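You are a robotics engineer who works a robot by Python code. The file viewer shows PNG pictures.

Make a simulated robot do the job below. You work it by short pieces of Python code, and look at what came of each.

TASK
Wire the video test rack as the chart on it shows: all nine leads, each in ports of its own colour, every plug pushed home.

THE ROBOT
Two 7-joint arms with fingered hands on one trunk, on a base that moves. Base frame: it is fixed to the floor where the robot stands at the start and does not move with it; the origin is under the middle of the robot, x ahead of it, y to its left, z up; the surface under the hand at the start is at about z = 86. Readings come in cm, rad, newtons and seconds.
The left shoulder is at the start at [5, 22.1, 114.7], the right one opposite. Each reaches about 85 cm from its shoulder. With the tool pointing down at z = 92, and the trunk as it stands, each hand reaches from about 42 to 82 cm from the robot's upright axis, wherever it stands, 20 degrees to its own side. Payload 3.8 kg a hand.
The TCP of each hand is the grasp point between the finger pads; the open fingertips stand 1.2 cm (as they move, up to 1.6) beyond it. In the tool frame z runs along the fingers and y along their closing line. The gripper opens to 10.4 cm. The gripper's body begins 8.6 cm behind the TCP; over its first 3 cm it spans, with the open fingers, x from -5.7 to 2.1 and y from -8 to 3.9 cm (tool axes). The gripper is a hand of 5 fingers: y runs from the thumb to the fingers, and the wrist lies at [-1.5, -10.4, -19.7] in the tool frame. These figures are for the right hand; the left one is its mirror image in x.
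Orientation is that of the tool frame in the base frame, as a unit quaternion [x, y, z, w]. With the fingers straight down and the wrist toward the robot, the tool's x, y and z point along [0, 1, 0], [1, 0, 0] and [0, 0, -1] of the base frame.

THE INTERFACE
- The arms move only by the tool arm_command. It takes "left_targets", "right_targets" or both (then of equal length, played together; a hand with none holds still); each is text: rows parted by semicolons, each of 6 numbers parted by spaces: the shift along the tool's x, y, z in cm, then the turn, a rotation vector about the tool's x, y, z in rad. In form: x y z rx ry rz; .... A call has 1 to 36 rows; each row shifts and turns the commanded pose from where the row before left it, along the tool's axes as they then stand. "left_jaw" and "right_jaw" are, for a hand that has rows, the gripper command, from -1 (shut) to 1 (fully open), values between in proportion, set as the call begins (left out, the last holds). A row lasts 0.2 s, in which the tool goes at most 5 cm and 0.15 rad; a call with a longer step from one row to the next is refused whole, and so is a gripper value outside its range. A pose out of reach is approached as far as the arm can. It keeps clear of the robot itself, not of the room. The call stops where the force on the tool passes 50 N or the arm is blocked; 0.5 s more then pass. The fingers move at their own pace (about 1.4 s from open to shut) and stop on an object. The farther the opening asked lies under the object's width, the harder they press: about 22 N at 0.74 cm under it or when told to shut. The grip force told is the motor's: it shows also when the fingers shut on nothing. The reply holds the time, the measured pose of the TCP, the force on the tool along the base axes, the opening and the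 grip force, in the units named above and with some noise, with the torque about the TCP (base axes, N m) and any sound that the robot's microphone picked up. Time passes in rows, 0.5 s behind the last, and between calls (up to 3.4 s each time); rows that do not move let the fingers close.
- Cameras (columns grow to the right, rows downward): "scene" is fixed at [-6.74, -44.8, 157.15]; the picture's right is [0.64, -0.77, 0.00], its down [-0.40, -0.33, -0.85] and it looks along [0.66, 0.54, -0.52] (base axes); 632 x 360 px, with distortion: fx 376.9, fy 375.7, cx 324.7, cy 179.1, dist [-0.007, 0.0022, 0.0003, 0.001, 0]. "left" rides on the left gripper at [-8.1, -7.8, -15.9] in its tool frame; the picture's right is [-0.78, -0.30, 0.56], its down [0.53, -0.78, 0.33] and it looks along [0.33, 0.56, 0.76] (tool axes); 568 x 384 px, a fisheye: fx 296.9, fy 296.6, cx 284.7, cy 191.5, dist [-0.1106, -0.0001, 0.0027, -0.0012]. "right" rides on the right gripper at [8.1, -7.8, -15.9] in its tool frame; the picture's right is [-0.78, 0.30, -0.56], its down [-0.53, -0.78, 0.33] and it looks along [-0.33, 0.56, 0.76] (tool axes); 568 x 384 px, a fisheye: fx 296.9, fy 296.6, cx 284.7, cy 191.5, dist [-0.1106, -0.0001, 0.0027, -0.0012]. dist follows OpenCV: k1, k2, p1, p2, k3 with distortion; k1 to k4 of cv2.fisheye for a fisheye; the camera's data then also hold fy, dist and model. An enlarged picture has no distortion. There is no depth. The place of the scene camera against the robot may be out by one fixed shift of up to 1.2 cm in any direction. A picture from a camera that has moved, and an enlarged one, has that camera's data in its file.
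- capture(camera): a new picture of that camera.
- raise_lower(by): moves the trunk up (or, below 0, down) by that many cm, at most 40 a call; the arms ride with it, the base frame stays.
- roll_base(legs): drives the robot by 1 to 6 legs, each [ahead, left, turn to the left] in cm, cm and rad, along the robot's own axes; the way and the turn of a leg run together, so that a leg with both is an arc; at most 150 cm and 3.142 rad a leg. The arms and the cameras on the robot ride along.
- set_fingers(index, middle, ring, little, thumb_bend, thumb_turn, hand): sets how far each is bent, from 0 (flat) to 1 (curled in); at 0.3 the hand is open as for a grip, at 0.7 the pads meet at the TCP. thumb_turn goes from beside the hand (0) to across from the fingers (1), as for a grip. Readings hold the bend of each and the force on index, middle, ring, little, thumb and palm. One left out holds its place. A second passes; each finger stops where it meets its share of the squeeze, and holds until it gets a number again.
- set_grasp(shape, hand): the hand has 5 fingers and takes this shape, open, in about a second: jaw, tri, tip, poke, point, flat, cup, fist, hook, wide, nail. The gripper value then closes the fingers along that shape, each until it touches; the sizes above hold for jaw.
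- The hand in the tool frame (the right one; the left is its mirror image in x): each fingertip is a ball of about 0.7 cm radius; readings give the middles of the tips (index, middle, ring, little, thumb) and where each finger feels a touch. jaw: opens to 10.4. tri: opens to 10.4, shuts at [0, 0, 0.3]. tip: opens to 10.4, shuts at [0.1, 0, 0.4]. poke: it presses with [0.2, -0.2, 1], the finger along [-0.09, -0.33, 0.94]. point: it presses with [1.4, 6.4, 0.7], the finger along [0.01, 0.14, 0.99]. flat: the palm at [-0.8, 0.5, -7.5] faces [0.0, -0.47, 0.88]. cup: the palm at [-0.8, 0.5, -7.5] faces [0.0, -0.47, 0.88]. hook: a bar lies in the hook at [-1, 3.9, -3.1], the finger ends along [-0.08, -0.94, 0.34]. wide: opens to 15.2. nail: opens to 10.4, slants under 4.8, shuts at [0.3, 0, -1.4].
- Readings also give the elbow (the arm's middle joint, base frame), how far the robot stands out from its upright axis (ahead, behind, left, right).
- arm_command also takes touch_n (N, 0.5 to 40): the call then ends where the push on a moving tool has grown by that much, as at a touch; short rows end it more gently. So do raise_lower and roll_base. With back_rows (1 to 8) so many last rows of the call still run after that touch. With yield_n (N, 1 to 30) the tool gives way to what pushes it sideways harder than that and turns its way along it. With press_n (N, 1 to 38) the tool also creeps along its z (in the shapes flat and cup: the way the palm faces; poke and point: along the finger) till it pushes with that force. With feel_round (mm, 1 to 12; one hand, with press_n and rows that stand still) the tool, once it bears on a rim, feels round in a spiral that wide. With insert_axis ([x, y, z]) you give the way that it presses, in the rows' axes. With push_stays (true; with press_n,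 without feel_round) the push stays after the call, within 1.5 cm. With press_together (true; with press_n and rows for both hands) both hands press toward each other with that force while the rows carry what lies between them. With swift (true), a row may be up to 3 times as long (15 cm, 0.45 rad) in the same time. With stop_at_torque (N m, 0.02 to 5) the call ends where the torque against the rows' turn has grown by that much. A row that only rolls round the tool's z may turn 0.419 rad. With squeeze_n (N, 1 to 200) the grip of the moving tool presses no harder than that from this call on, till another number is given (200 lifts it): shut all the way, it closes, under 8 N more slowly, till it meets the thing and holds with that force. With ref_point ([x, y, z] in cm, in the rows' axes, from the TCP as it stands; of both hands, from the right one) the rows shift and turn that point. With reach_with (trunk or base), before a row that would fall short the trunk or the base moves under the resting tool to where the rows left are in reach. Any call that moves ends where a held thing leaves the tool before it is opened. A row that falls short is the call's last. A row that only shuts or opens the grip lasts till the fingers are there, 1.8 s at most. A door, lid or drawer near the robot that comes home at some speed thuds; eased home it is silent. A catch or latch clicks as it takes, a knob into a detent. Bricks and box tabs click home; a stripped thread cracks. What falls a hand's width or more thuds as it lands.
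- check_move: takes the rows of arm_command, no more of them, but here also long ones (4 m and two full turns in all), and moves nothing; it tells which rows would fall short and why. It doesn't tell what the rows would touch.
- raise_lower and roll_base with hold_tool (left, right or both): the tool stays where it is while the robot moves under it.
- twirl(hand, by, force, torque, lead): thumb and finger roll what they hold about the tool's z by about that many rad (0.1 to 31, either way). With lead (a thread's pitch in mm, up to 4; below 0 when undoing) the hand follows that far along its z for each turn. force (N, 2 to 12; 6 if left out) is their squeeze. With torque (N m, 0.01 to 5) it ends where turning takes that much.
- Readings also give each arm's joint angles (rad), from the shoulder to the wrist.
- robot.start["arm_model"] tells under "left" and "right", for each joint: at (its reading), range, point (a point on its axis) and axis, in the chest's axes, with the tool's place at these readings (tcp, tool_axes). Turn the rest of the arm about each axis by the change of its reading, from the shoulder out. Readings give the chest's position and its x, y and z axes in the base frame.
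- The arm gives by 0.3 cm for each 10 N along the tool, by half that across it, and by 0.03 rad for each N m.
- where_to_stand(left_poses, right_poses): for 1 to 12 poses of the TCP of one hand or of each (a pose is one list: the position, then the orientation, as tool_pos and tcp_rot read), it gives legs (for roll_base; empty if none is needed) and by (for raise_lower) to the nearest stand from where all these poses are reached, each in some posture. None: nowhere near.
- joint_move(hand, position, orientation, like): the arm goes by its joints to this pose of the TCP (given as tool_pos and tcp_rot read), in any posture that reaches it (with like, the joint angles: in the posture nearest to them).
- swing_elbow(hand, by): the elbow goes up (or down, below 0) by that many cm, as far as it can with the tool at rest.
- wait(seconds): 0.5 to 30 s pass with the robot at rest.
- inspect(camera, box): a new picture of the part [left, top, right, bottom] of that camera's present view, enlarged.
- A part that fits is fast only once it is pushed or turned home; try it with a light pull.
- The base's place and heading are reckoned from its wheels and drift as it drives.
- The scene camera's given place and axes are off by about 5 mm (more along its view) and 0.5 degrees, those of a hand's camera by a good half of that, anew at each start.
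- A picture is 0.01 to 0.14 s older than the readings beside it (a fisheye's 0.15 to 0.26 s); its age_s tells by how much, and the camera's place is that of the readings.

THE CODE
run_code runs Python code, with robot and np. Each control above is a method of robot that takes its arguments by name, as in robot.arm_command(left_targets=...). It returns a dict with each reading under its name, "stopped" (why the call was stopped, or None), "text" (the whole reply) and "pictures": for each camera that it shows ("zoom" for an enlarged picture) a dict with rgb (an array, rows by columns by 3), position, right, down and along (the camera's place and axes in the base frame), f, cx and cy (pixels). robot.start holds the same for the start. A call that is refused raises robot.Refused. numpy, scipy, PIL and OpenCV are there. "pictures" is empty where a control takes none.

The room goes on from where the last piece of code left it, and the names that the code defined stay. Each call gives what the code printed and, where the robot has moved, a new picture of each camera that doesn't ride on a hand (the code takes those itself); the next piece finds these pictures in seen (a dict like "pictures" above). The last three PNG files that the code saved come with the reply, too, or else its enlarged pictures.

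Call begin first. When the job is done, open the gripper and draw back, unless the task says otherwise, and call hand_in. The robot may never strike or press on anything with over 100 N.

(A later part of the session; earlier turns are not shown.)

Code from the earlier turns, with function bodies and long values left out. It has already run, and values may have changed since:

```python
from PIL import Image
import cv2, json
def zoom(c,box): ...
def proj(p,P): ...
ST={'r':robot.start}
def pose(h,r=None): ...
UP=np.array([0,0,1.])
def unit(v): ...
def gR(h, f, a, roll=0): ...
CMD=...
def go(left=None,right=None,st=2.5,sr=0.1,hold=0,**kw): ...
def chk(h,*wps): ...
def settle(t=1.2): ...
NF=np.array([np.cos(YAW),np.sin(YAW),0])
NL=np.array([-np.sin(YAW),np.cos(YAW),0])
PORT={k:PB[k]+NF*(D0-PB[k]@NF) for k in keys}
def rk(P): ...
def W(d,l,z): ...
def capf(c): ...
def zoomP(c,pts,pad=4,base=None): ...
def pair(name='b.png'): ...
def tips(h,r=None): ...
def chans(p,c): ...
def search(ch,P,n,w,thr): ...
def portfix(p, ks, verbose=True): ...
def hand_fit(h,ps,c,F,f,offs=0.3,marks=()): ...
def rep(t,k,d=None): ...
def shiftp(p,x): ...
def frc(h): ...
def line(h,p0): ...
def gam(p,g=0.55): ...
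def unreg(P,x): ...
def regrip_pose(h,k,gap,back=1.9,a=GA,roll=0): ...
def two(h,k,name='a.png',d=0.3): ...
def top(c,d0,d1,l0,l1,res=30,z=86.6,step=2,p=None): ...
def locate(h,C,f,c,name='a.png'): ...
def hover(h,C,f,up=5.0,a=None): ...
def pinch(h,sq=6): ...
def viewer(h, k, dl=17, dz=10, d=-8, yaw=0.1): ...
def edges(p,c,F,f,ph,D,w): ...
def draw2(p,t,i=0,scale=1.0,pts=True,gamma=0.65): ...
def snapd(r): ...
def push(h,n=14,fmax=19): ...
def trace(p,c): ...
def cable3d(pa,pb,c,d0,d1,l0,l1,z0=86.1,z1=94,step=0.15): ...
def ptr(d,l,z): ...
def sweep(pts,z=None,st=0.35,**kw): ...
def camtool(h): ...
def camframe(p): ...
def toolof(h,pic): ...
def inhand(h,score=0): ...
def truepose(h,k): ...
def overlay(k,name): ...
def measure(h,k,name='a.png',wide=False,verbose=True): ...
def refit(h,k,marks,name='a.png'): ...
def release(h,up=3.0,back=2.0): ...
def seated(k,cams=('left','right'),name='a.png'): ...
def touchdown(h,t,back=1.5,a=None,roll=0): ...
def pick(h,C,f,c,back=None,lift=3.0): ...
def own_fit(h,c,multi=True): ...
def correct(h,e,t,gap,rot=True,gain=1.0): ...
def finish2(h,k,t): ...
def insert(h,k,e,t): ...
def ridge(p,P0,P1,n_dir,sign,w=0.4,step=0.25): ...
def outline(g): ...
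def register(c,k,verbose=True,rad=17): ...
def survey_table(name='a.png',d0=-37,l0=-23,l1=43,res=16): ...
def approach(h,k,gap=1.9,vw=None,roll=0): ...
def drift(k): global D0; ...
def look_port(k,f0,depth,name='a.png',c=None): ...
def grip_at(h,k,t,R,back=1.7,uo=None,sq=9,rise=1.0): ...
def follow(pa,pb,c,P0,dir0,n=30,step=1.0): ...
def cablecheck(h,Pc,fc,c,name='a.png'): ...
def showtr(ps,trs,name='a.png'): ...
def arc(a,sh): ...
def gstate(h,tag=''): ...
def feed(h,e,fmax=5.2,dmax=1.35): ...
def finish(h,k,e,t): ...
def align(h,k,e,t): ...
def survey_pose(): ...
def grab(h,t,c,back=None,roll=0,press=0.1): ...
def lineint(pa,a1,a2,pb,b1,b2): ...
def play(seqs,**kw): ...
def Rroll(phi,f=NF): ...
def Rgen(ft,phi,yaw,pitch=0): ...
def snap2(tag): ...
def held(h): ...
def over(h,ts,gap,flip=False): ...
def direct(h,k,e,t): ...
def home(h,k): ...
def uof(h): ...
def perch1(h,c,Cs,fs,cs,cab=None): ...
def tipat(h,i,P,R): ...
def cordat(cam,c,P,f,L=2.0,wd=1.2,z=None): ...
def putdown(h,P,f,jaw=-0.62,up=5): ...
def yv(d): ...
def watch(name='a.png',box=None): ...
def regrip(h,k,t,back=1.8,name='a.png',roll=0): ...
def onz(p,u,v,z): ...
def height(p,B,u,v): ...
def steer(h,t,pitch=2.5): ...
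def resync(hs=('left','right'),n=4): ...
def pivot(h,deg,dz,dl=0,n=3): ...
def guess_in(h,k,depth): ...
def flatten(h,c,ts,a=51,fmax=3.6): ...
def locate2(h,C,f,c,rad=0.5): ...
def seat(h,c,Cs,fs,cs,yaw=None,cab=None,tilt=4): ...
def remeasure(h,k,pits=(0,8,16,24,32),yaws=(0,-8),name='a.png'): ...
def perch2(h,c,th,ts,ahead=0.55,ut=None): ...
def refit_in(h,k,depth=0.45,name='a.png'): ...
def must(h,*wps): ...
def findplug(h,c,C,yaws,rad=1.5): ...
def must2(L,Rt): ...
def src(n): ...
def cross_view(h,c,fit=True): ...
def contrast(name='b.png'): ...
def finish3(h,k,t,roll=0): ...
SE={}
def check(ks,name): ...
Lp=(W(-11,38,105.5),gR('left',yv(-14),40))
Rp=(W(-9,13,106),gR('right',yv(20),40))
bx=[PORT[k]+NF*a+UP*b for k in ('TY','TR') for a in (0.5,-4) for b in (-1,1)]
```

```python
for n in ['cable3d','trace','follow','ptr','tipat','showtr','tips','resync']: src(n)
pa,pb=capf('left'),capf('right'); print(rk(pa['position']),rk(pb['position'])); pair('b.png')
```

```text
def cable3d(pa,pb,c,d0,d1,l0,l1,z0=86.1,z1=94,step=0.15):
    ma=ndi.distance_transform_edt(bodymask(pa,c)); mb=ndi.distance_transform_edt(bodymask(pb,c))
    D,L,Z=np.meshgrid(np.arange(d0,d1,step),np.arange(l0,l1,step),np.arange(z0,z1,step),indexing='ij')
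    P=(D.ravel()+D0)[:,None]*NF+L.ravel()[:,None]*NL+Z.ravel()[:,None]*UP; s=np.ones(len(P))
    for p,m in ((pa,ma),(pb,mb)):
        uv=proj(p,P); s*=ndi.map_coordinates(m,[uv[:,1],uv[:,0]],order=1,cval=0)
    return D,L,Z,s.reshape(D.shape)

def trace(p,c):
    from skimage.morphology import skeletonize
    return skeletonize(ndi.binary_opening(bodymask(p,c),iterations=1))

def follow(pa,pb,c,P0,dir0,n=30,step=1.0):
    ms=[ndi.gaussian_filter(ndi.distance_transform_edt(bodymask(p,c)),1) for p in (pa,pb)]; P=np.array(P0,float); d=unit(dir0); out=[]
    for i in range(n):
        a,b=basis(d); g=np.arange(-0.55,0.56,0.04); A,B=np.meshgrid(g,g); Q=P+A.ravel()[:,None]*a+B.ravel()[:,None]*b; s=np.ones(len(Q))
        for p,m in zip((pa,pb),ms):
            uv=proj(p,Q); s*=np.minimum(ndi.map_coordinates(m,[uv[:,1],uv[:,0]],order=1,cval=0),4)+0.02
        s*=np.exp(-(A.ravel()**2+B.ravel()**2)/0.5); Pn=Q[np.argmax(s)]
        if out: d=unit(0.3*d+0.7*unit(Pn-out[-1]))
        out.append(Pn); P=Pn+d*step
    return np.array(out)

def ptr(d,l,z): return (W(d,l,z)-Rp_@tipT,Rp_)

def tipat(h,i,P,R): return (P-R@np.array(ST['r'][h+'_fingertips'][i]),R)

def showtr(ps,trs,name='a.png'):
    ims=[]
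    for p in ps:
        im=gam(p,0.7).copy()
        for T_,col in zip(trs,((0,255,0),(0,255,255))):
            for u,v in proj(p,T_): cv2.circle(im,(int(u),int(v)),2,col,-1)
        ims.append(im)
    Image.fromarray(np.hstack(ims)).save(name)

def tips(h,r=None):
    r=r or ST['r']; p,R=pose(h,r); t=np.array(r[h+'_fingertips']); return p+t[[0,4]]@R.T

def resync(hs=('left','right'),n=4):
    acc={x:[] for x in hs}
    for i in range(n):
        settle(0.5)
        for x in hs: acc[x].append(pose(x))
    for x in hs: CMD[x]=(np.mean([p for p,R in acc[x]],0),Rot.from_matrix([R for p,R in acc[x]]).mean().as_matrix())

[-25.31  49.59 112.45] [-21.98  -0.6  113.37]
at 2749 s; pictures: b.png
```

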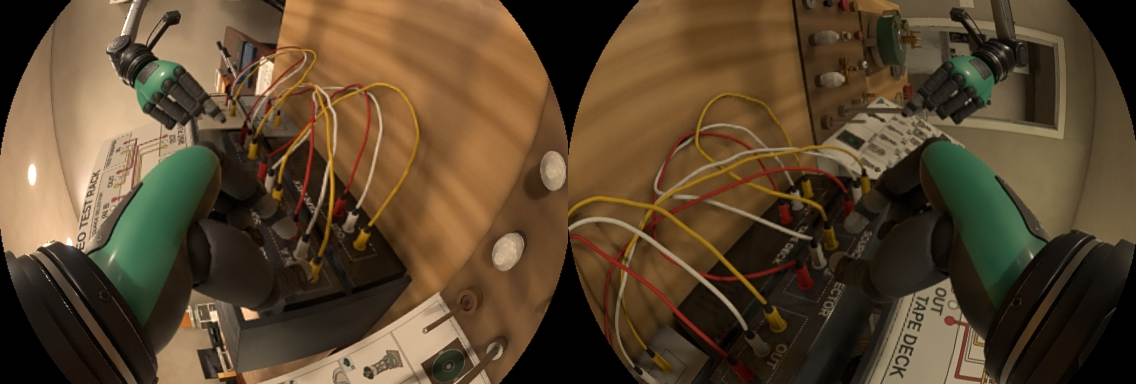

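```python
bx=[W(d,l,z) for d in (-15,0) for l in (20,36) for z in (87,100)]
za=shiftp(zoomP('left',bx),register('left','TW',False)); zb=shiftp(zoomP('right',bx),register('right','TW',False))
TRC={}
for kk in ('AY','AW','AR','TY','TW','TR'):
    T_=follow(za,zb,kk[1],PORT[kk]-NF*4.0,-NF-UP*0.15,n=15 if kk[0]=='A' else 11,step=1.0); TRC[kk]=T_
    print(kk,[np.round(rk(x),1).tolist() for x in T_[::2]])
ims=[]
for p in (za,zb):
    im=gam(p,0.7).copy()
    for kk,T_ in TRC.items():
        for u,v in proj(p,T_): cv2.circle(im,(int(u),int(v)),2,(0,255,0) if kk[0]=='A' else (0,255,255),-1)
    ims.append(cv2.resize(im,(int(im.shape[1]*700/im.shape[0]),700)))
Image.fromarray(np.hstack(ims)).save('a.png')
```

```text
AY [[-4.0, 33.9, 98.8], [-5.8, 33.1, 98.2], [-7.2, 31.7, 97.6], [-8.4, 30.2, 96.9], [-9.2, 28.5, 96.3], [-9.9, 26.7, 95.7], [-10.3, 24.8, 95.1], [-10.8, 23.0, 94.4]]
AW [[-4.0, 30.7, 98.9], [-6.0, 30.6, 98.6], [-8.0, 30.7, 98.6], [-9.8, 29.5, 97.8], [-10.5, 27.8, 96.8], [-11.7, 26.4, 95.7], [-12.6, 24.8, 95.0], [-13.3, 23.1, 94.2]]
AR [[-4.0, 27.5, 98.9], [-5.8, 26.8, 98.3], [-7.3, 25.6, 97.5], [-8.5, 24.1, 96.8], [-9.3, 22.4, 96.1], [-10.1, 20.7, 95.4], [-10.6, 18.9, 94.7], [-10.7, 17.1, 93.7]]
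TY [[-4.0, 31.2, 90.5], [-5.9, 31.3, 90.0], [-7.8, 31.4, 89.5], [-9.8, 31.3, 88.9], [-11.6, 31.0, 88.3], [-13.5, 30.5, 87.7]]
TW [[-4.0, 28.0, 90.7], [-5.9, 27.7, 90.2], [-7.9, 27.3, 89.9], [-10.0, 27.4, 90.3], [-12.0, 27.3, 90.4], [-14.0, 27.0, 90.5]]
TR [[-4.0, 24.8, 90.7], [-6.0, 24.6, 90.3], [-7.9, 24.2, 90.0], [-9.8, 23.9, 89.6], [-11.7, 23.1, 89.1], [-13.1, 21.9, 88.4]]
at 2749 s; pictures: a.png
```

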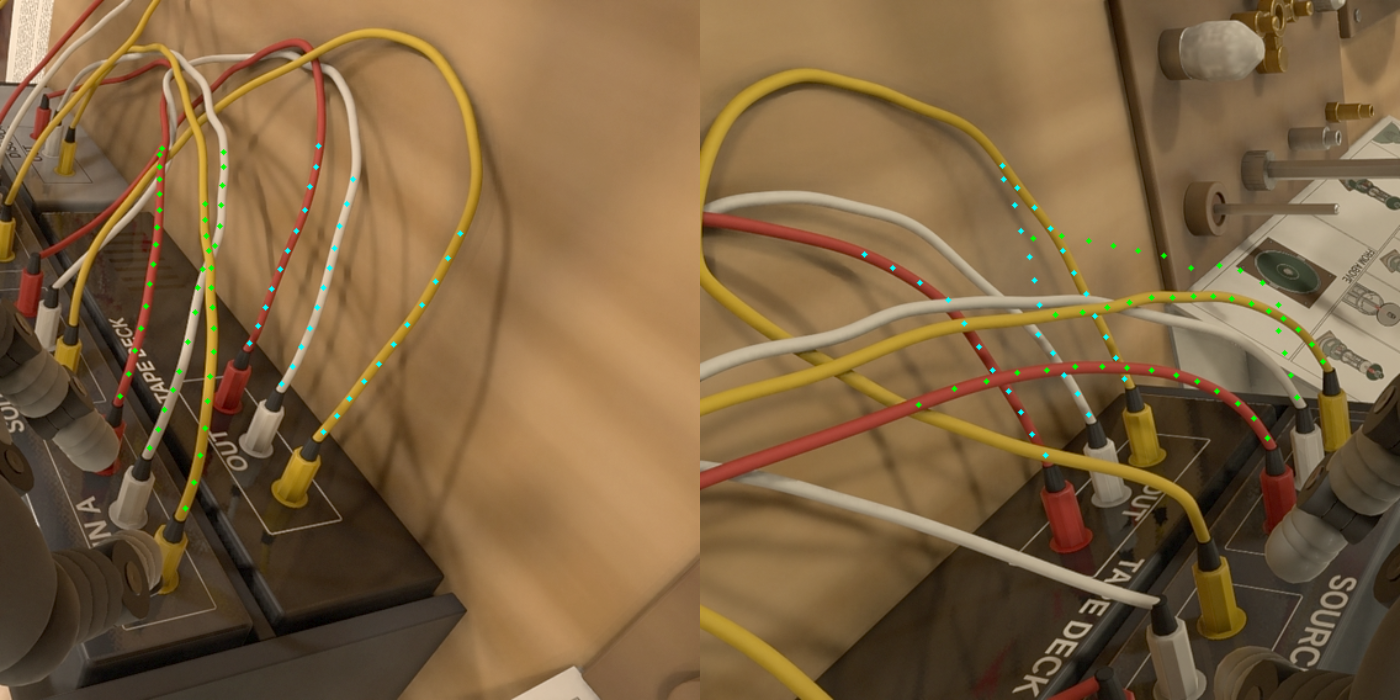

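```python
def Rpt(yaw,tilt):
    y=unit(yv(yaw)*np.cos(np.radians(tilt))+UP*np.sin(np.radians(tilt))); x=unit(np.cross(UP,y)); return np.stack([x,y,np.cross(x,y)],1)
RP=Rpt(-15,5); print(np.round(RP,2))
Rp=(W(-9,9,106),gR('right',yv(22),40))
L1=(W(-18,35,108),CMD['left'][1]); L2=(W(-24,35,103),RP)
must2([L1,L2],[Rp,Rp]); print(chk('left',L1,L2,(W(-22,35,92),RP),(W(-12.7,32.5,88.7),RP))[:500])
go(left=L1,right=Rp,st=1.5); go(left=L2,st=1.5,sr=0.08,touch_n=4)
r=robot.set_grasp(shape='point',hand='left'); print(r['left_fingertips'])
r=robot.set_fingers(index=0.0,hand='left'); print(r['text'][:1500]); settle()
print(ST['r']['left_fingertips'], 'elbow',rk(np.array(ST['r']['left_elbow']))); pair('b.png')
```

```text
[[ 0.35  0.93  0.08]
 [ 0.94 -0.35 -0.03]
 [-0.    0.09 -1.  ]]
every row is in reach
left fingertips at the last pose, as now bent (base frame): [[62.0, 26.3, 88.4], [60.0, 28.0, 93.3], [60.2, 29.6, 94.2], [60.5, 30.7, 94.8], [58.9, 27.4, 88.2]]
[[-1.37, 6.64, -0.21], [0.99, -0.69, -5.48], [2.46, -0.99, -6.04], [3.82, -1.1, -6.2], [-1.93, 3.27, -2.63]]
t: 2758.2
left_tool_pos: [49.53, 30.41, 103.0]
left_tcp_rot: [0.821, 0.57, 0.022, 0.039]
left_ft_force: [-0.8, -0.2, 1.0]
left_mean force: [0.05, -0.05, -0.11]
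left_torque: [-0.02, 0.0, -0.01]
left_opening: 4.83
left_gripper_force: 0.1
left_shape: fingers
left_bend: [0.02, 1.0, 1.0, 1.0, 0.99, 0.87]
left_finger forces: [0.0, 0.0, 0.0, 0.0, 0.2, 0.0]
left_fingertips: [[-1.21, 9.43, -2.22], [0.97, -0.7, -5.73], [2.56, -1.02, -6.25], [3.64, -1.02, -6.79], [-1.78, 3.07, -2.73]]
left_joint angles: [1.655, 1.48, -1.513, 2.03, 1.436, -0.897, 0.248]
left_elbow: [9.32, 50.94, 120.15]
right_tool_pos: [61.46, 2.7, 106.19]
right_tcp_rot: [-0.135, 0.93, 0.049, 0.34]
right_ft_force: [0.3, 0.2, -0.5]
right_mean force: [0.08, 0.09, 0.0]
right_torque: [-0.01, -0.01, 0.0]
right_opening: 1.68
right_gripper_force: 0.2
right_shape: tip
right_bend: [0.62, 0.93, 0.95, 0.96, 0.63, 1.0]
right_finger forces: [0.0, 0.0, 0.0, 0.1, 0.0, 0.1]
right_fingertips: [[0.08, 1.62, 0.43], [-0.89, -0.41, -4.64], [-2.51, -0.65, -5.52], [-3.68, -0.83, -6.21], [-0.07, -1.76, 0.32]]
right_joint angles: [1.738, 0.524, -1.618, 1.412, 1.967, -0.703, -1.37]
right_elbow: [30.11, -33.92, 121.78]
trunk travel left (down, up): [-27.4, 18.2]
robot x, y, heading: [-0.1, -0.07, 0.006]
stands out: [63.4, 31.6, 57.5, 41.0]
chest position: [-0.39, 0.13, 120.3]
chest axes: [[0.9961, 0.0, -0.0888], [0.0, 1.0, -0.0001], [0.0888, 0.0001, 0.9961]]
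[[-1.2, 9.7, -2.64], [0.97, -0.7, -5.73], [2.56, -1.02, -6.25], [3.64, -1.02, -6.79], [-1.78, 3.07, -2.73]] elbow [-65.96  51.62 120.15]
at 2759 s; pictures: scene, b.png
```

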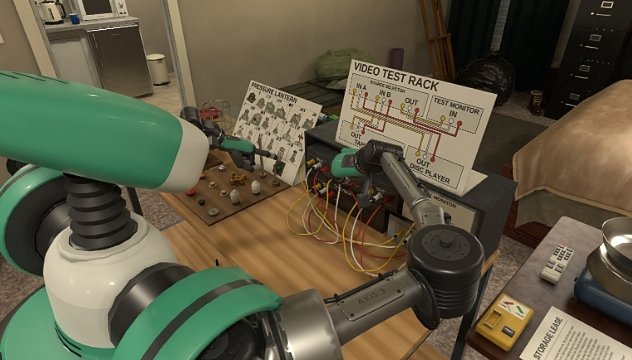

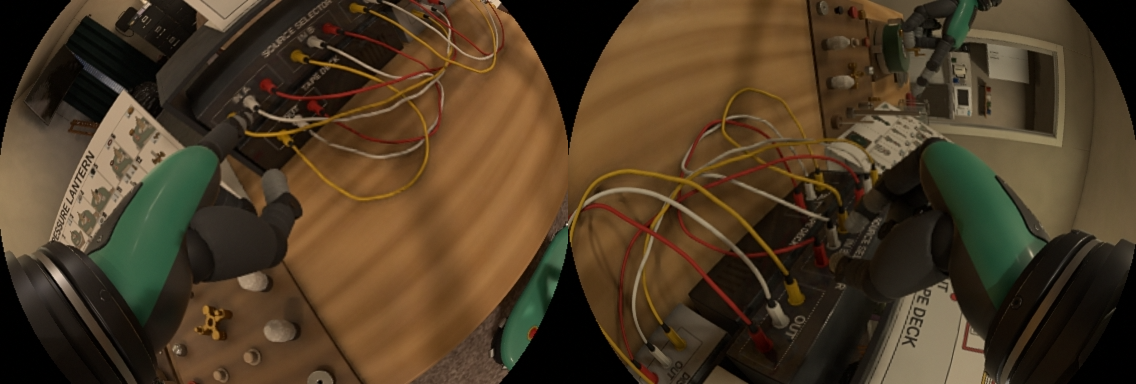

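```python
TI=np.array([-1.2,9.7,-2.64])
def fin(d,l,z,R=None):
    R=RP if R is None else R; return (W(d,l,z)-R@TI,R)
Rp=(W(-11,12,106),gR('right',yv(26),40)); A1=fin(-14,31.3,98); 
must2([A1],[Rp]); go(left=A1,right=Rp,st=1.0,touch_n=3); settle()
p,R=pose('left'); print('TCP',rk(p),'wrist',rk(p+R@np.array([1.5,-10.4,-19.7])),'elbow',rk(np.array(ST['r']['left_elbow'])))
z=zoomP('right',[W(d,l,zz) for d in (-32,0) for l in (28,36) for zz in (87,108)]); zs=zoom('scene',[170,110,370,240])
a=gam(z,0.6); b=gam(zs,0.75); Image.fromarray(np.hstack([cv2.resize(a,(int(a.shape[1]*640/a.shape[0]),640)),cv2.resize(b,(int(b.shape[1]*640/b.shape[0]),640))])).save('a.png'); pair('b.png')
```

```text
TCP [-22.7   35.24  94.33] wrist [-33.99  39.93 113.01] elbow [-64.64  51.24 118.74]
at 2765 s; pictures: scene, a.png, b.png
```

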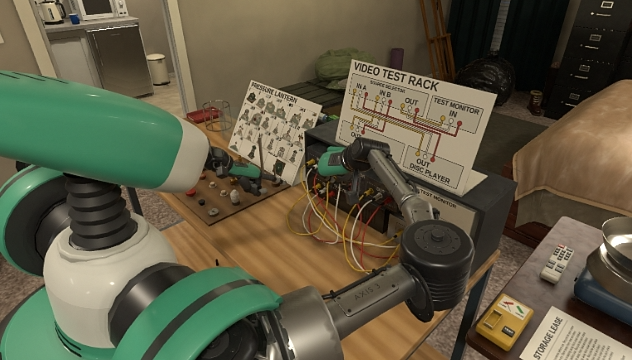

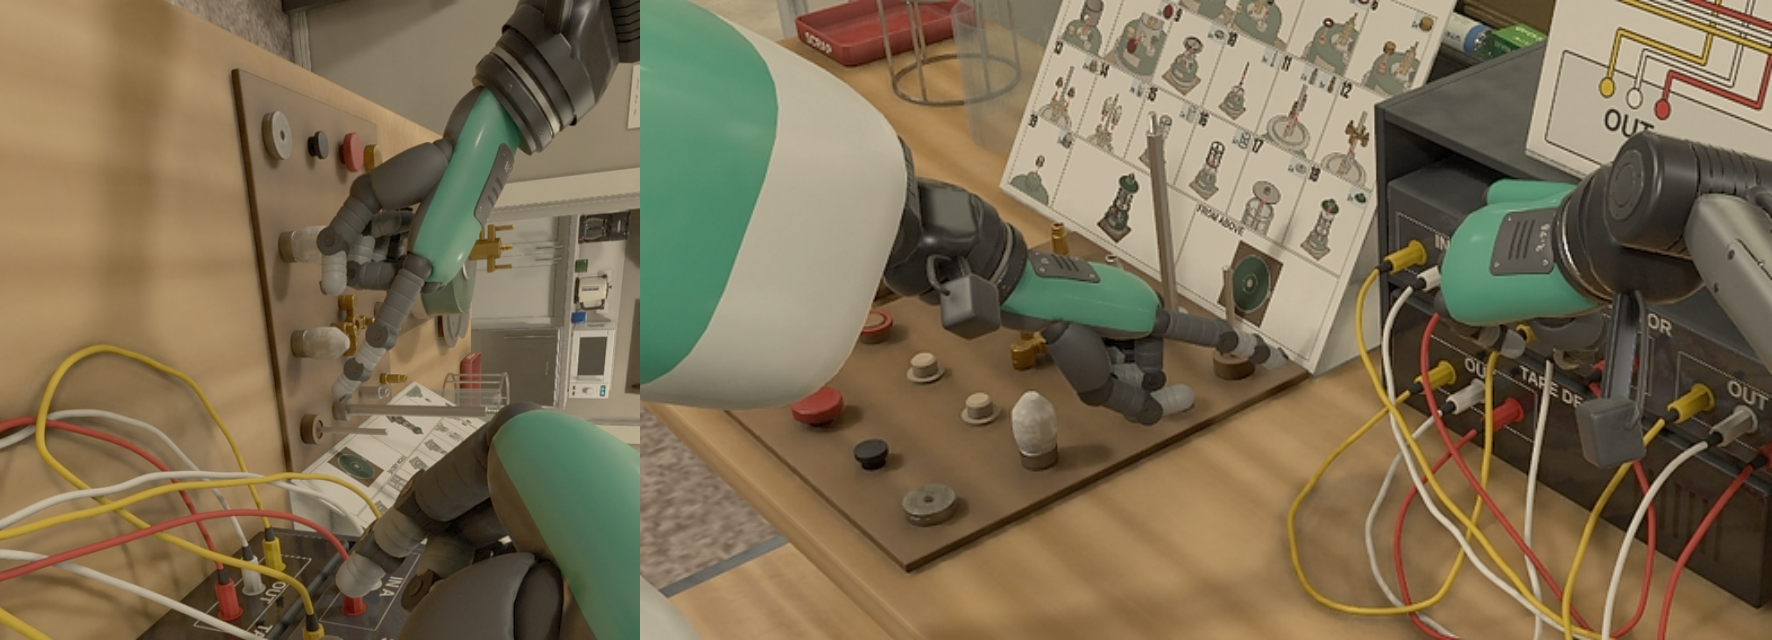

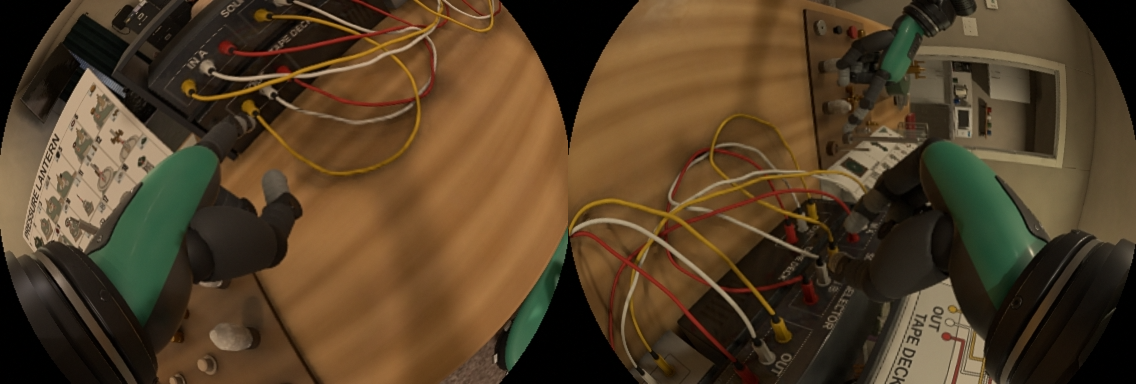

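```python
Rp=(W(-9,10,106),gR('right',yv(18),40))
wps=[fin(-13,30.8,95.6),fin(-8,29.4,93.8),fin(-3.6,28.05,92.6)]
must('left',*wps); must('right',Rp); go(right=Rp,st=1.0)
for w in wps:
    r=go(left=w,st=0.4,touch_n=2.0); print(rk(tips('left')[0]),frc('left'),r['left_finger forces'])
    if r['stopped']: break
settle()
def fview(name='a.png'):
    ims=[]; P=PORT['TW']; bx=[P+NF*a+UP*b+NL*c for a in (0.3,-5) for b in (-1,3) for c in (-1.5,1.5)]
    for c in ('left','right'):
        z=zoomP(c,bx); im=gam(z,0.55).copy(); T=tips('left')[0]; u,v=proj(z,T[None])[0]; rr=0.7*z['f']/np.linalg.norm(T-z['position'])
        cv2.circle(im,(int(u),int(v)),int(rr),(0,255,255),1); ims.append(cv2.resize(im,(int(im.shape[1]*700/im.shape[0]),700)))
    Image.fromarray(np.hstack(ims)).save(name)
fview(); pair('b.png'); print(register('left','TW'),register('right','TW'))
```

```text
[-12.91  31.01  95.27] [-0.2  0.5  0.1] [0.0, 0.0, 0.0, 0.1, 0.1, 0.0]
[-7.95 29.62 93.47] [ 0.3 -0.3  0.6] [0.1, 0.0, 0.0, 0.0, 0.0, 0.0]
[-3.51 28.47 92.3 ] [ 0.1  0.2 -0.1] [0.0, 0.0, 0.1, 0.0, 0.0, 0.0]
Traceback (most recent call last):
  File "code276", line 14, in <module>
    fview(); pair('b.png'); print(register('left','TW'),register('right','TW'))
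    ~~~~~^^
  File "code276", line 11, in fview
    z=zoomP(c,bx); im=gam(z,0.55).copy(); T=tips('left')[0]; u,v=proj(z,T[None])[0]; rr=0.7*z['f']/np.linalg.norm(T-z['position'])
                                                             ^^^
TypeError: cannot unpack non-iterable numpy.float64 object
at 2775 s; pictures: scene, 5582_zoom.png
```

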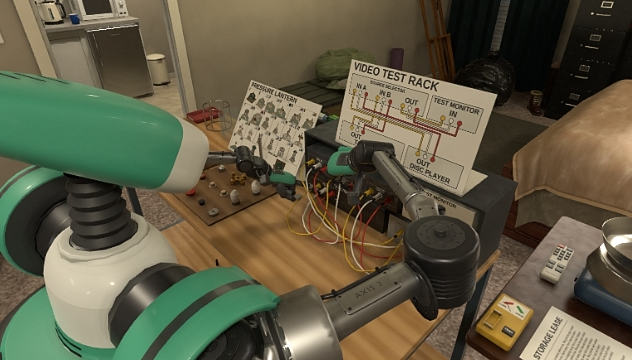

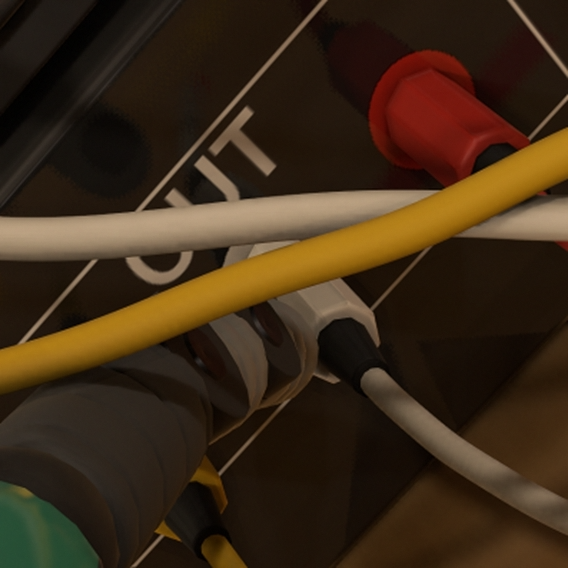

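```python
def fview(name='a.png',reg=True):
    ims=[]; P=PORT['TW']; bx=[P+NF*a+UP*b+NL*c for a in (0.3,-5) for b in (-1,3) for c in (-1.5,1.5)]
    for c in ('left','right'):
        x=register(c,'TW'); z=zoomP(c,bx); zs=shiftp(z,x); im=gam(z,0.55).copy(); T=tips('left')[0]
        u,v=np.ravel(proj(z if c=='left' else zs,T)); rr=0.7*z['f']/np.linalg.norm(T-z['position'])
        cv2.circle(im,(int(u),int(v)),int(rr),(0,255,255),1)
        for q in proj(zs,np.array([P-NF*s for s in (0,2.55,3.65)])): cv2.drawMarker(im,(int(q[0]),int(q[1])),(255,0,255),cv2.MARKER_CROSS,8)
        ims.append(cv2.resize(im,(int(im.shape[1]*700/im.shape[0]),700)))
    Image.fromarray(np.hstack(ims)).save(name)
fview(); pair('b.png'); print(rk(tips('left')[0]),ST['r']['left_fingertips'][0])
```

```text
reg left [] AAAATTT shift [-0.04, 0.05, 0.05] res [0.004, 0.008, 0.008]
  reg right [] AAABBBTTTT shift [0.11, 0.07, -0.03] res [0.002, 0.008, 0.021]
[-3.51 28.49 92.31] [-1.2, 9.63, -2.42]
at 2775 s; pictures: a.png, b.png
```

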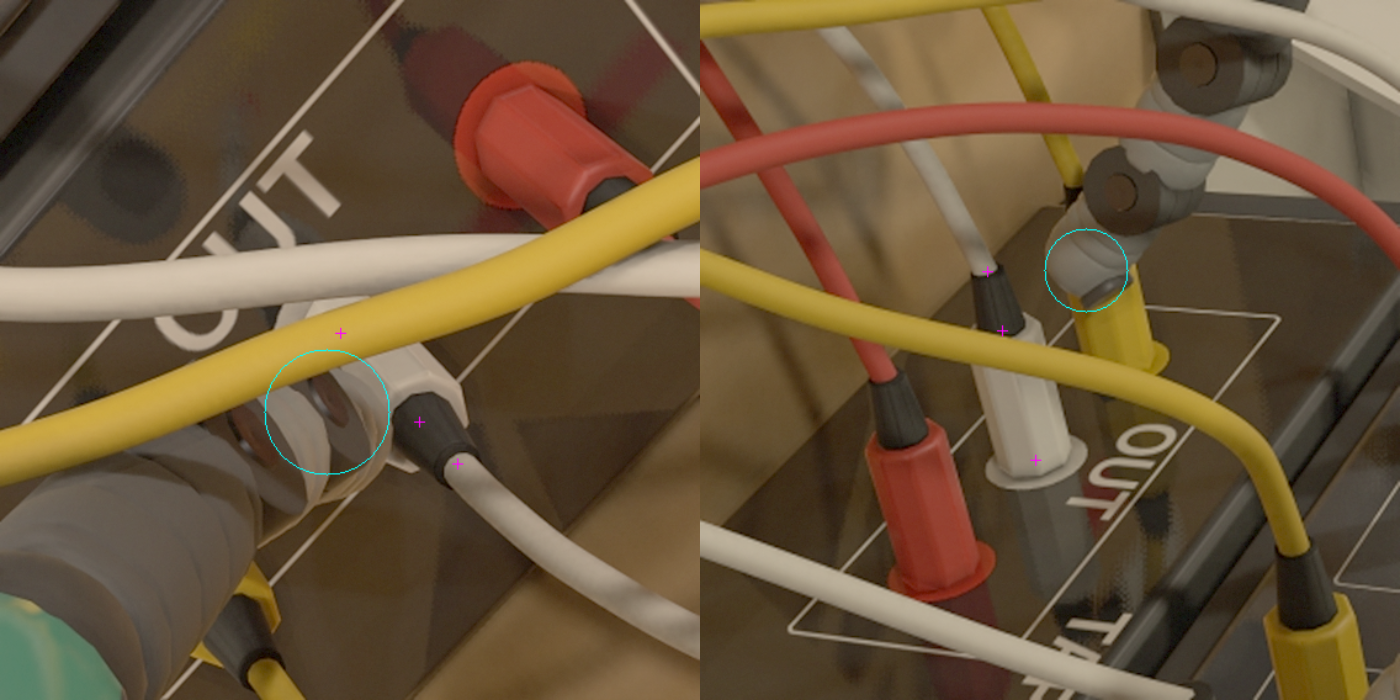

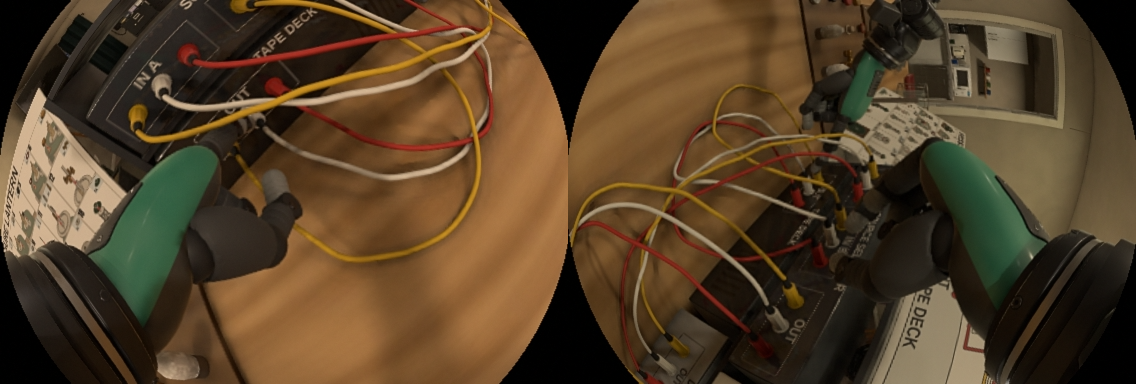

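```python
h='left'
def tinfo(tag=''):
    r=ST['r']; print(tag,np.round(rk(tips(h)[0]),2).tolist(),'F',frc(h),'ff',r['left_finger forces'][0],r['left_finger forces'][4],r['left_fingertips'][0],'SNAP' if snapd(r) else '')
go(left=(CMD[h][0]-NL*0.45,None),st=0.15,hold=2); tinfo()
for i in range(7):
    go(left=(CMD[h][0]-UP*0.12,None),st=0.08,hold=3); tinfo()
    if ST['r']['left_finger forces'][0]>0.4 or frc(h)[2]>0.8: break
settle(0.6); fview()
```

```text
[-3.54, 28.02, 92.33] F [-0.3 -0.4  0.2] ff 0.1 0.0 [-1.2, 9.63, -2.42] 
 [-3.57, 27.98, 92.27] F [0.1 0.1 0.3] ff 0.0 0.0 [-1.2, 9.63, -2.42] 
 [-3.54, 27.88, 91.99] F [-0.   0.1  0.1] ff 0.0 0.1 [-1.2, 9.63, -2.42] 
 [-3.67, 28.08, 91.89] F [-0.1 -0.1 -0.1] ff 0.0 0.0 [-1.2, 9.63, -2.42] 
STOPPED: stopped in row 3 (left hand): the held thing left the tool; the commanded pose is now the measured on
 [-3.67, 28.01, 91.71] F [0.3 0.2 0.4] ff 0.0 0.0 [-1.2, 9.63, -2.42] 
 [-3.57, 27.99, 91.48] F [ 0.1 -0.1  0.1] ff 0.1 0.0 [-1.2, 9.63, -2.42] 
 [-3.53, 28.14, 91.74] F [-0.3  0.   0. ] ff 0.1 0.1 [-1.1, 9.68, -2.63] 
 [-3.29, 27.8, 91.58] F [-0.2  0.6  1. ] ff 0.6 0.0 [-1.21, 9.74, -2.59] 
  reg left [] AAAATTT shift [0.05, 0.29, -0.06] res [0.003, 0.008, 0.01]
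  reg right [] AAABBBTTTT shift [0.11, 0.08, -0.02] res [0.002, 0.007, 0.019]
at 2785 s; pictures: scene, a.png
```

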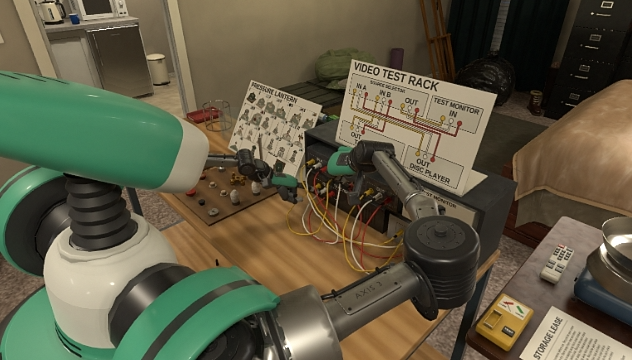

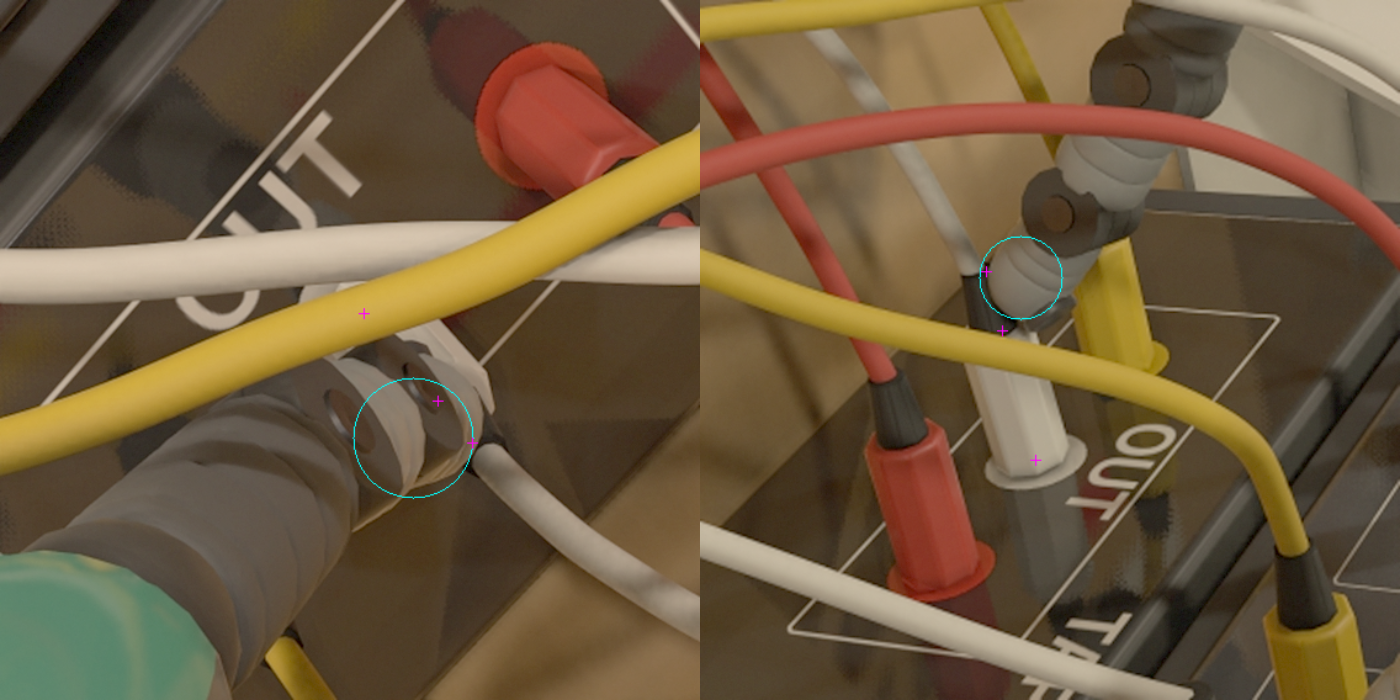

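```python
go(left=(CMD[h][0]+UP*0.05+NL*0.08,None),st=0.08,hold=2); tinfo()
for i in range(12):
    F=frc(h); dz=np.clip((F[2]-0.25*abs(F[0])-0.8)*0.015,-0.05,0.03)
    r=go(left=(CMD[h][0]+NF*0.13+UP*dz,None),st=0.07,hold=3); tinfo(); F=frc(h)
    if r['stopped'] or F[0]<-10 or abs(F[2])>8 or rk(tips(h)[0])[0]>-2.55: break
settle(0.6); fview()
```

```text
STOPPED: stopped in row 4 (left hand): the held thing left the tool; the commanded pose is now the measured on
 [-3.26, 28.16, 91.68] F [-0.7  0.1  0.5] ff 0.0 0.1 [-1.18, 9.9, -2.64] 
 [-3.21, 28.17, 91.79] F [0.  0.2 0.2] ff 0.1 0.0 [-1.14, 9.86, -2.81] 
 [-3.17, 27.85, 91.74] F [-0.1 -0.1 -0.2] ff 0.2 0.0 [-1.27, 9.96, -2.73] 
 [-2.93, 28.13, 91.91] F [ 0.3 -0.3 -0.2] ff 0.0 0.0 [-1.27, 9.96, -2.73] 
 [-2.77, 28.06, 92.19] F [-0.1  0.3  0. ] ff 0.0 0.0 [-1.18, 10.05, -3.01] 
 [-2.53, 28.17, 91.93] F [-0.1  0.2  0.5] ff 0.2 0.0 [-1.16, 10.01, -2.85] 
  reg left [] AAAATTT shift [-0.08, 0.16, -0.06] res [0.003, 0.007, 0.009]
  reg right [] AAABBBTTTT shift [0.12, 0.07, -0.04] res [0.001, 0.007, 0.017]
at 2793 s; pictures: scene, a.png
```

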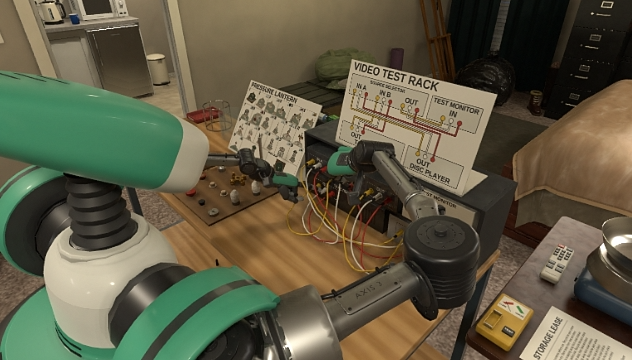

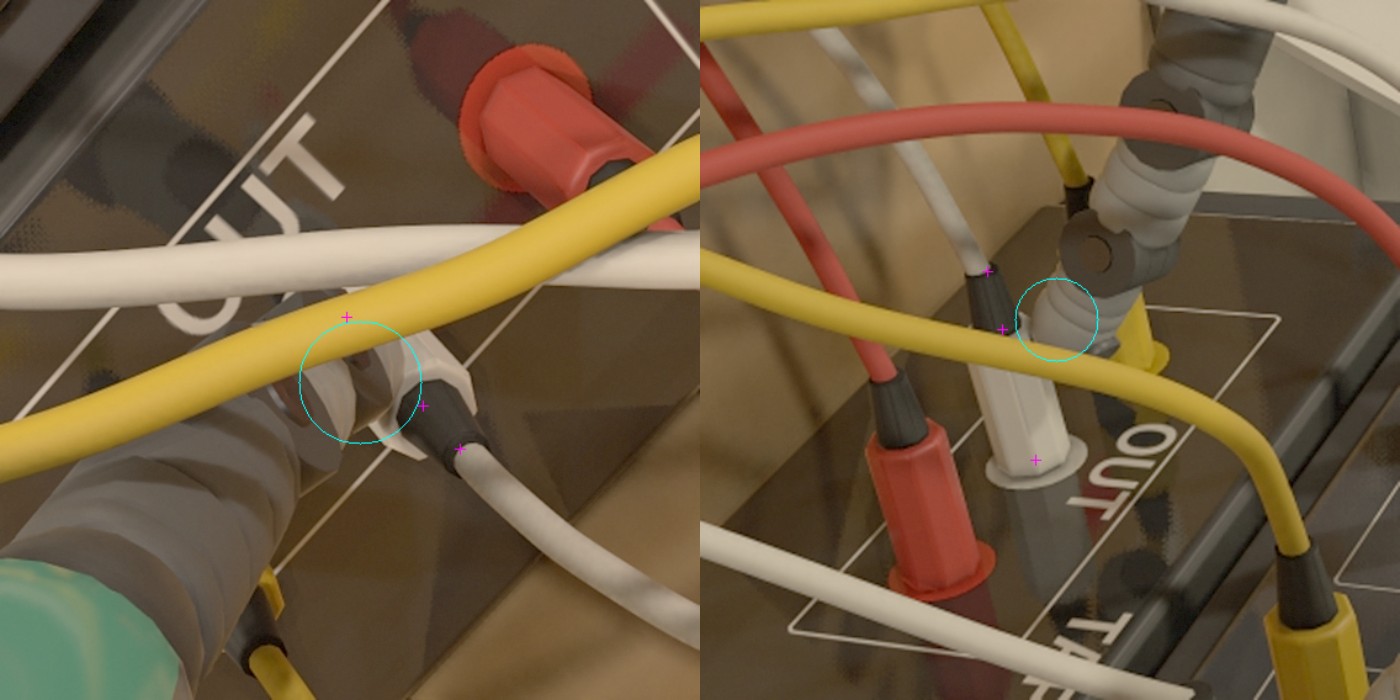

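```python
go(left=(CMD[h][0]+UP*0.45,None),st=0.15); go(left=(CMD[h][0]-NF*1.05-NL*0.05,None),st=0.2,hold=2); tinfo('back')
for i in range(12):
    go(left=(CMD[h][0]-UP*(0.25 if i<2 else 0.11),None),st=0.08,hold=3); tinfo()
    if ST['r']['left_finger forces'][0]>1.3 or frc(h)[2]>1.7: break
settle(0.6); fview()
```

```text
STOPPED: stopped in row 3 (left hand): the held thing left the tool; the commanded pose is now the measured on
back [-3.16, 28.11, 91.86] F [-0.1 -0.3  0.2] ff 0.0 0.0 [-1.24, 9.7, -2.5] 
 [-3.17, 28.21, 91.61] F [-0.5  0.2  0.3] ff 0.4 0.1 [-1.24, 9.7, -2.5] 
 [-3.3, 28.41, 91.15] F [0.2 0.5 1.6] ff 1.2 0.1 [-1.17, 9.52, -2.35] 
STOPPED: stopped in row 2 (left hand): the held thing left the tool; the commanded pose is now the measured on
 [-3.28, 28.68, 90.94] F [-0.1  0.7 -0.7] ff 0.7 0.0 [-0.82, 9.44, -2.18] 
 [-3.36, 28.29, 91.27] F [ 0.2 -0.   1.2] ff 2.0 0.0 [-1.06, 9.53, -2.32] 
  reg left [] AAAATTTT shift [-0.01, 0.17, 0.16] res [0.004, 0.007, 0.009]
  reg right [] AAABBBTTTT shift [0.1, 0.05, -0.02] res [0.003, 0.007, 0.019]
at 2802 s; pictures: scene, a.png
```

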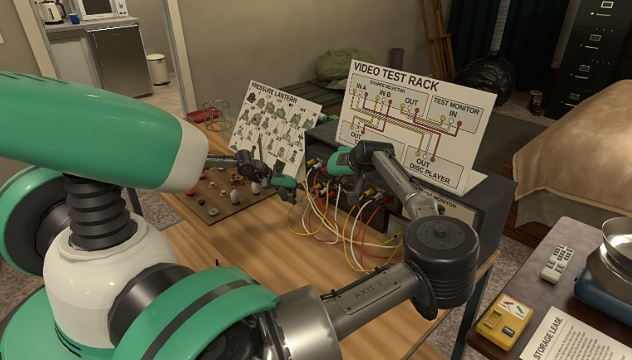

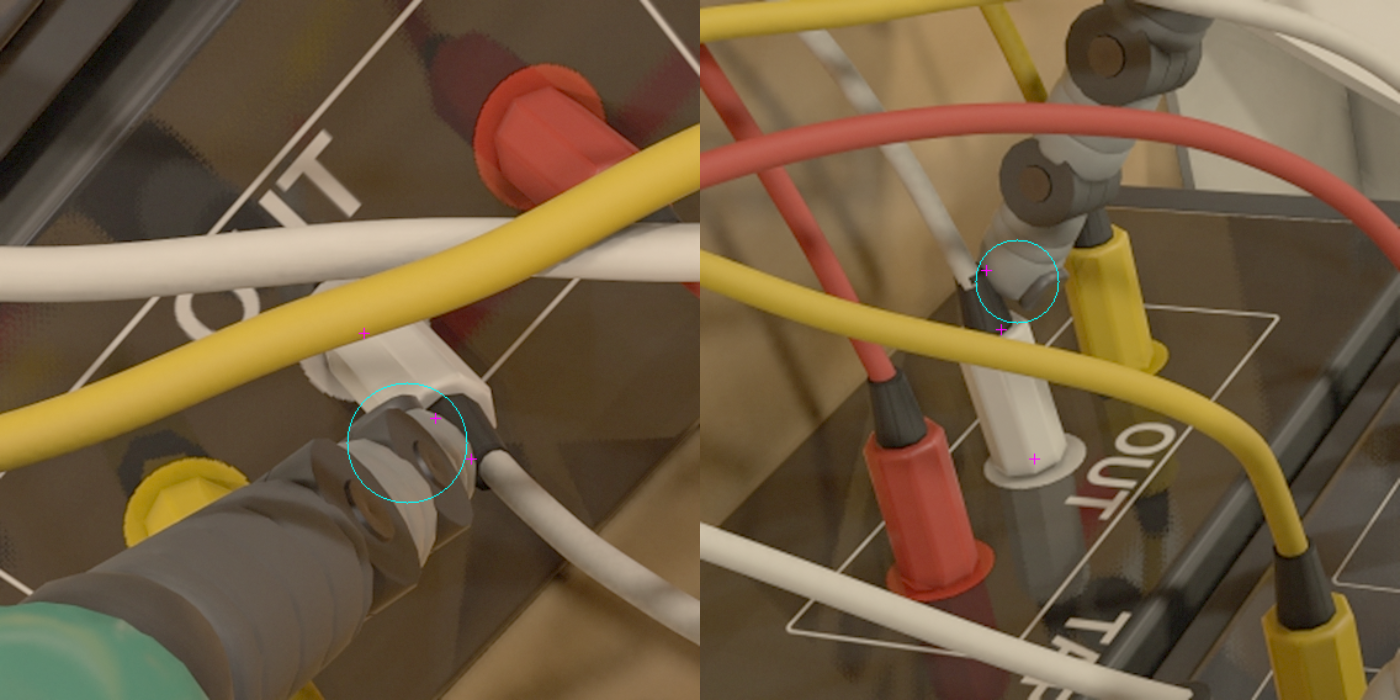

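```python
for i in range(10):
    F=frc(h); lat=np.hypot(F[1],F[2]); ex=max(0,lat-1.5-0.3*abs(F[0]))
    r=go(left=(CMD[h][0]+NF*0.13+(NL*F[1]+UP*F[2])/max(lat,1e-3)*min(ex*0.03,0.06),None),st=0.07,hold=3); tinfo(); F=frc(h)
    if F[0]<-9 or np.hypot(F[1],F[2])>5 or rk(tips(h)[0])[0]>-2.6: break
settle(0.6); fview()
```

```text
STOPPED: stopped in row 3 (left hand): the held thing left the tool; the commanded pose is now the measured on
 [-2.94, 28.16, 91.84] F [0.4 0.4 0.5] ff 0.3 0.1 [-1.05, 10.11, -3.06] 
 [-3.52, 28.72, 90.68] F [0.3 0.2 1.3] ff 2.1 0.0 [-0.87, 9.41, -2.16] 
 [-3.31, 28.5, 91.0] F [-1.1  3.   0.3] ff 5.3 0.0 [-1.36, 9.37, -2.36] 
 [-3.04, 27.34, 91.66] F [-0.7  0.2  2. ] ff 1.8 0.0 [-1.82, 9.81, -2.83] 
 [-2.96, 28.52, 90.63] F [-1.9  3.6 -0.6] ff 3.9 0.1 [-1.27, 9.41, -2.15] 
 [-3.06, 28.71, 90.59] F [-3.8  3.  -0.3] ff 4.2 0.0 [-0.85, 9.34, -2.04] 
 [-3.07, 28.92, 90.51] F [-4.5  2.3 -0.5] ff 7.2 0.0 [-0.89, 9.27, -2.18] 
 [-2.77, 28.8, 90.43] F [-0.9  1.5 -0.9] ff 3.9 0.0 [-1.17, 9.2, -1.94] 
 [-2.53, 28.81, 90.54] F [-1.   3.5 -1. ] ff 5.9 0.1 [-1.21, 9.21, -2.0] 
  reg left [] AAAATTT shift [0.1, 0.27, 0.07] res [0.004, 0.008, 0.011]
  reg right [] AAABBBTTTT shift [-0.01, 0.05, 0.02] res [0.002, 0.008, 0.016]
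at 2816 s; pictures: scene, a.png
```

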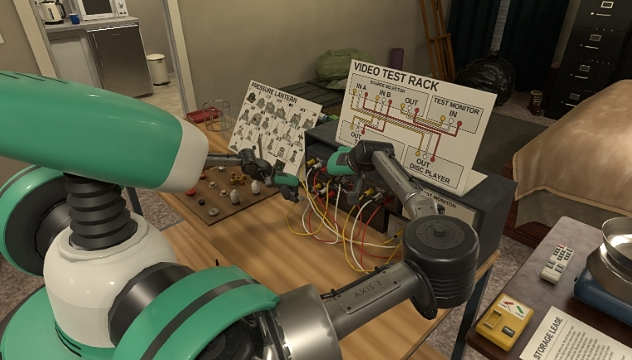

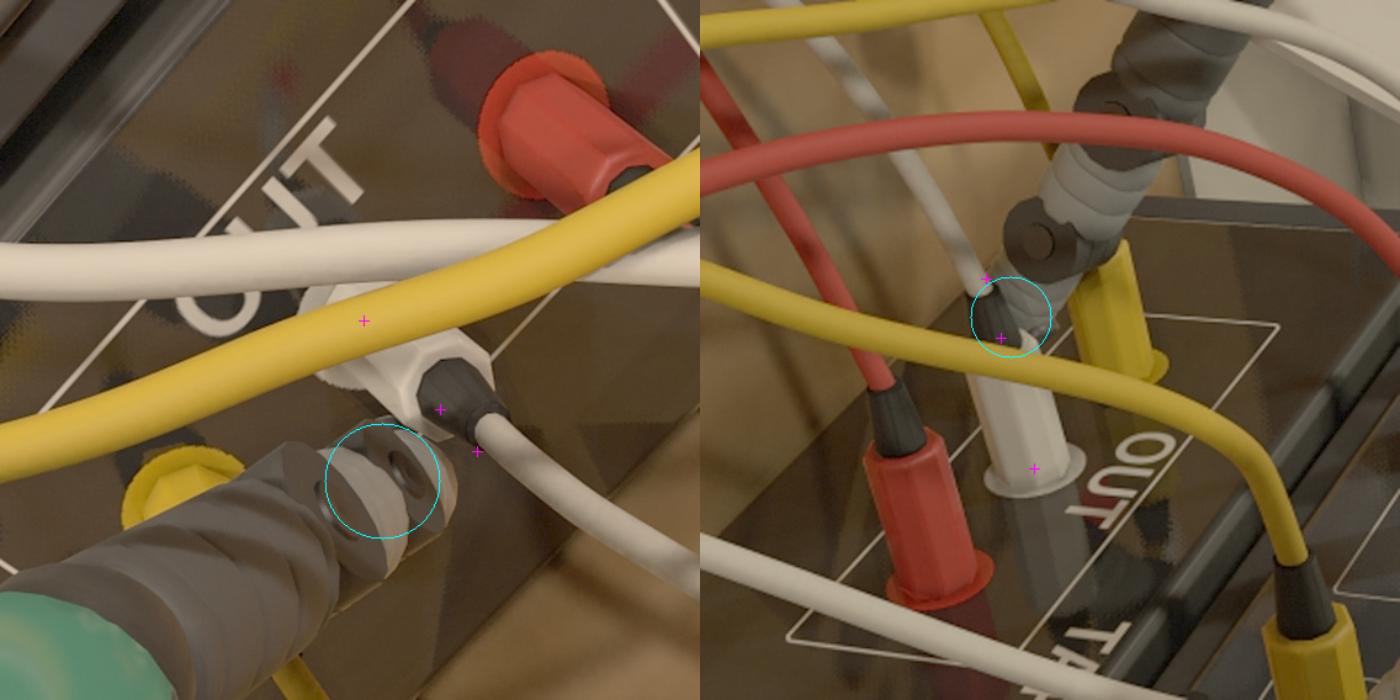

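```python
def goto(tg,**kw):
    for i in range(4):
        r=go(left=tg,**kw)
        if not r['stopped'] or 'held thing' not in r['stopped']: break
    return r
goto((CMD[h][0]+NL*0.6,RP),st=0.15,hold=2); tinfo()
goto((CMD[h][0]+UP*1.3-NF*1.2,RP),st=0.25,hold=1); tinfo()
goto(fin(-8,29.6,93.8),st=0.5,touch_n=3); settle(); tinfo()
for kk in ('TY','TR'): seated(kk,cams=('right',),name=None)
t=seated('TW',name='a.png'); pair('b.png')
```

```text
[-2.36, 29.04, 91.08] F [0.1 0.1 0. ] ff 0.4 0.0 [-1.08, 9.58, -2.35] 
 [-3.54, 28.77, 92.43] F [-0.5 -0.6 -0.5] ff 0.0 0.0 [-1.19, 9.68, -2.65] 
 [-7.97, 29.83, 93.48] F [-0.3 -0.4 -0. ] ff 0.0 0.0 [-1.21, 9.5, -2.51] 
TY SEAT gap (d,l,z) [-0.06, 0.02, 0.04] [1.2 0.1] 145
TR SEAT gap (d,l,z) [0.31, -0.08, 0.06] [-13.5  10.8] 159
TW SEAT gap (d,l,z) [-0.07, 0.0, -0.0] [0.4 1.1] 279
at 2824 s; pictures: scene, a.png, b.png
```

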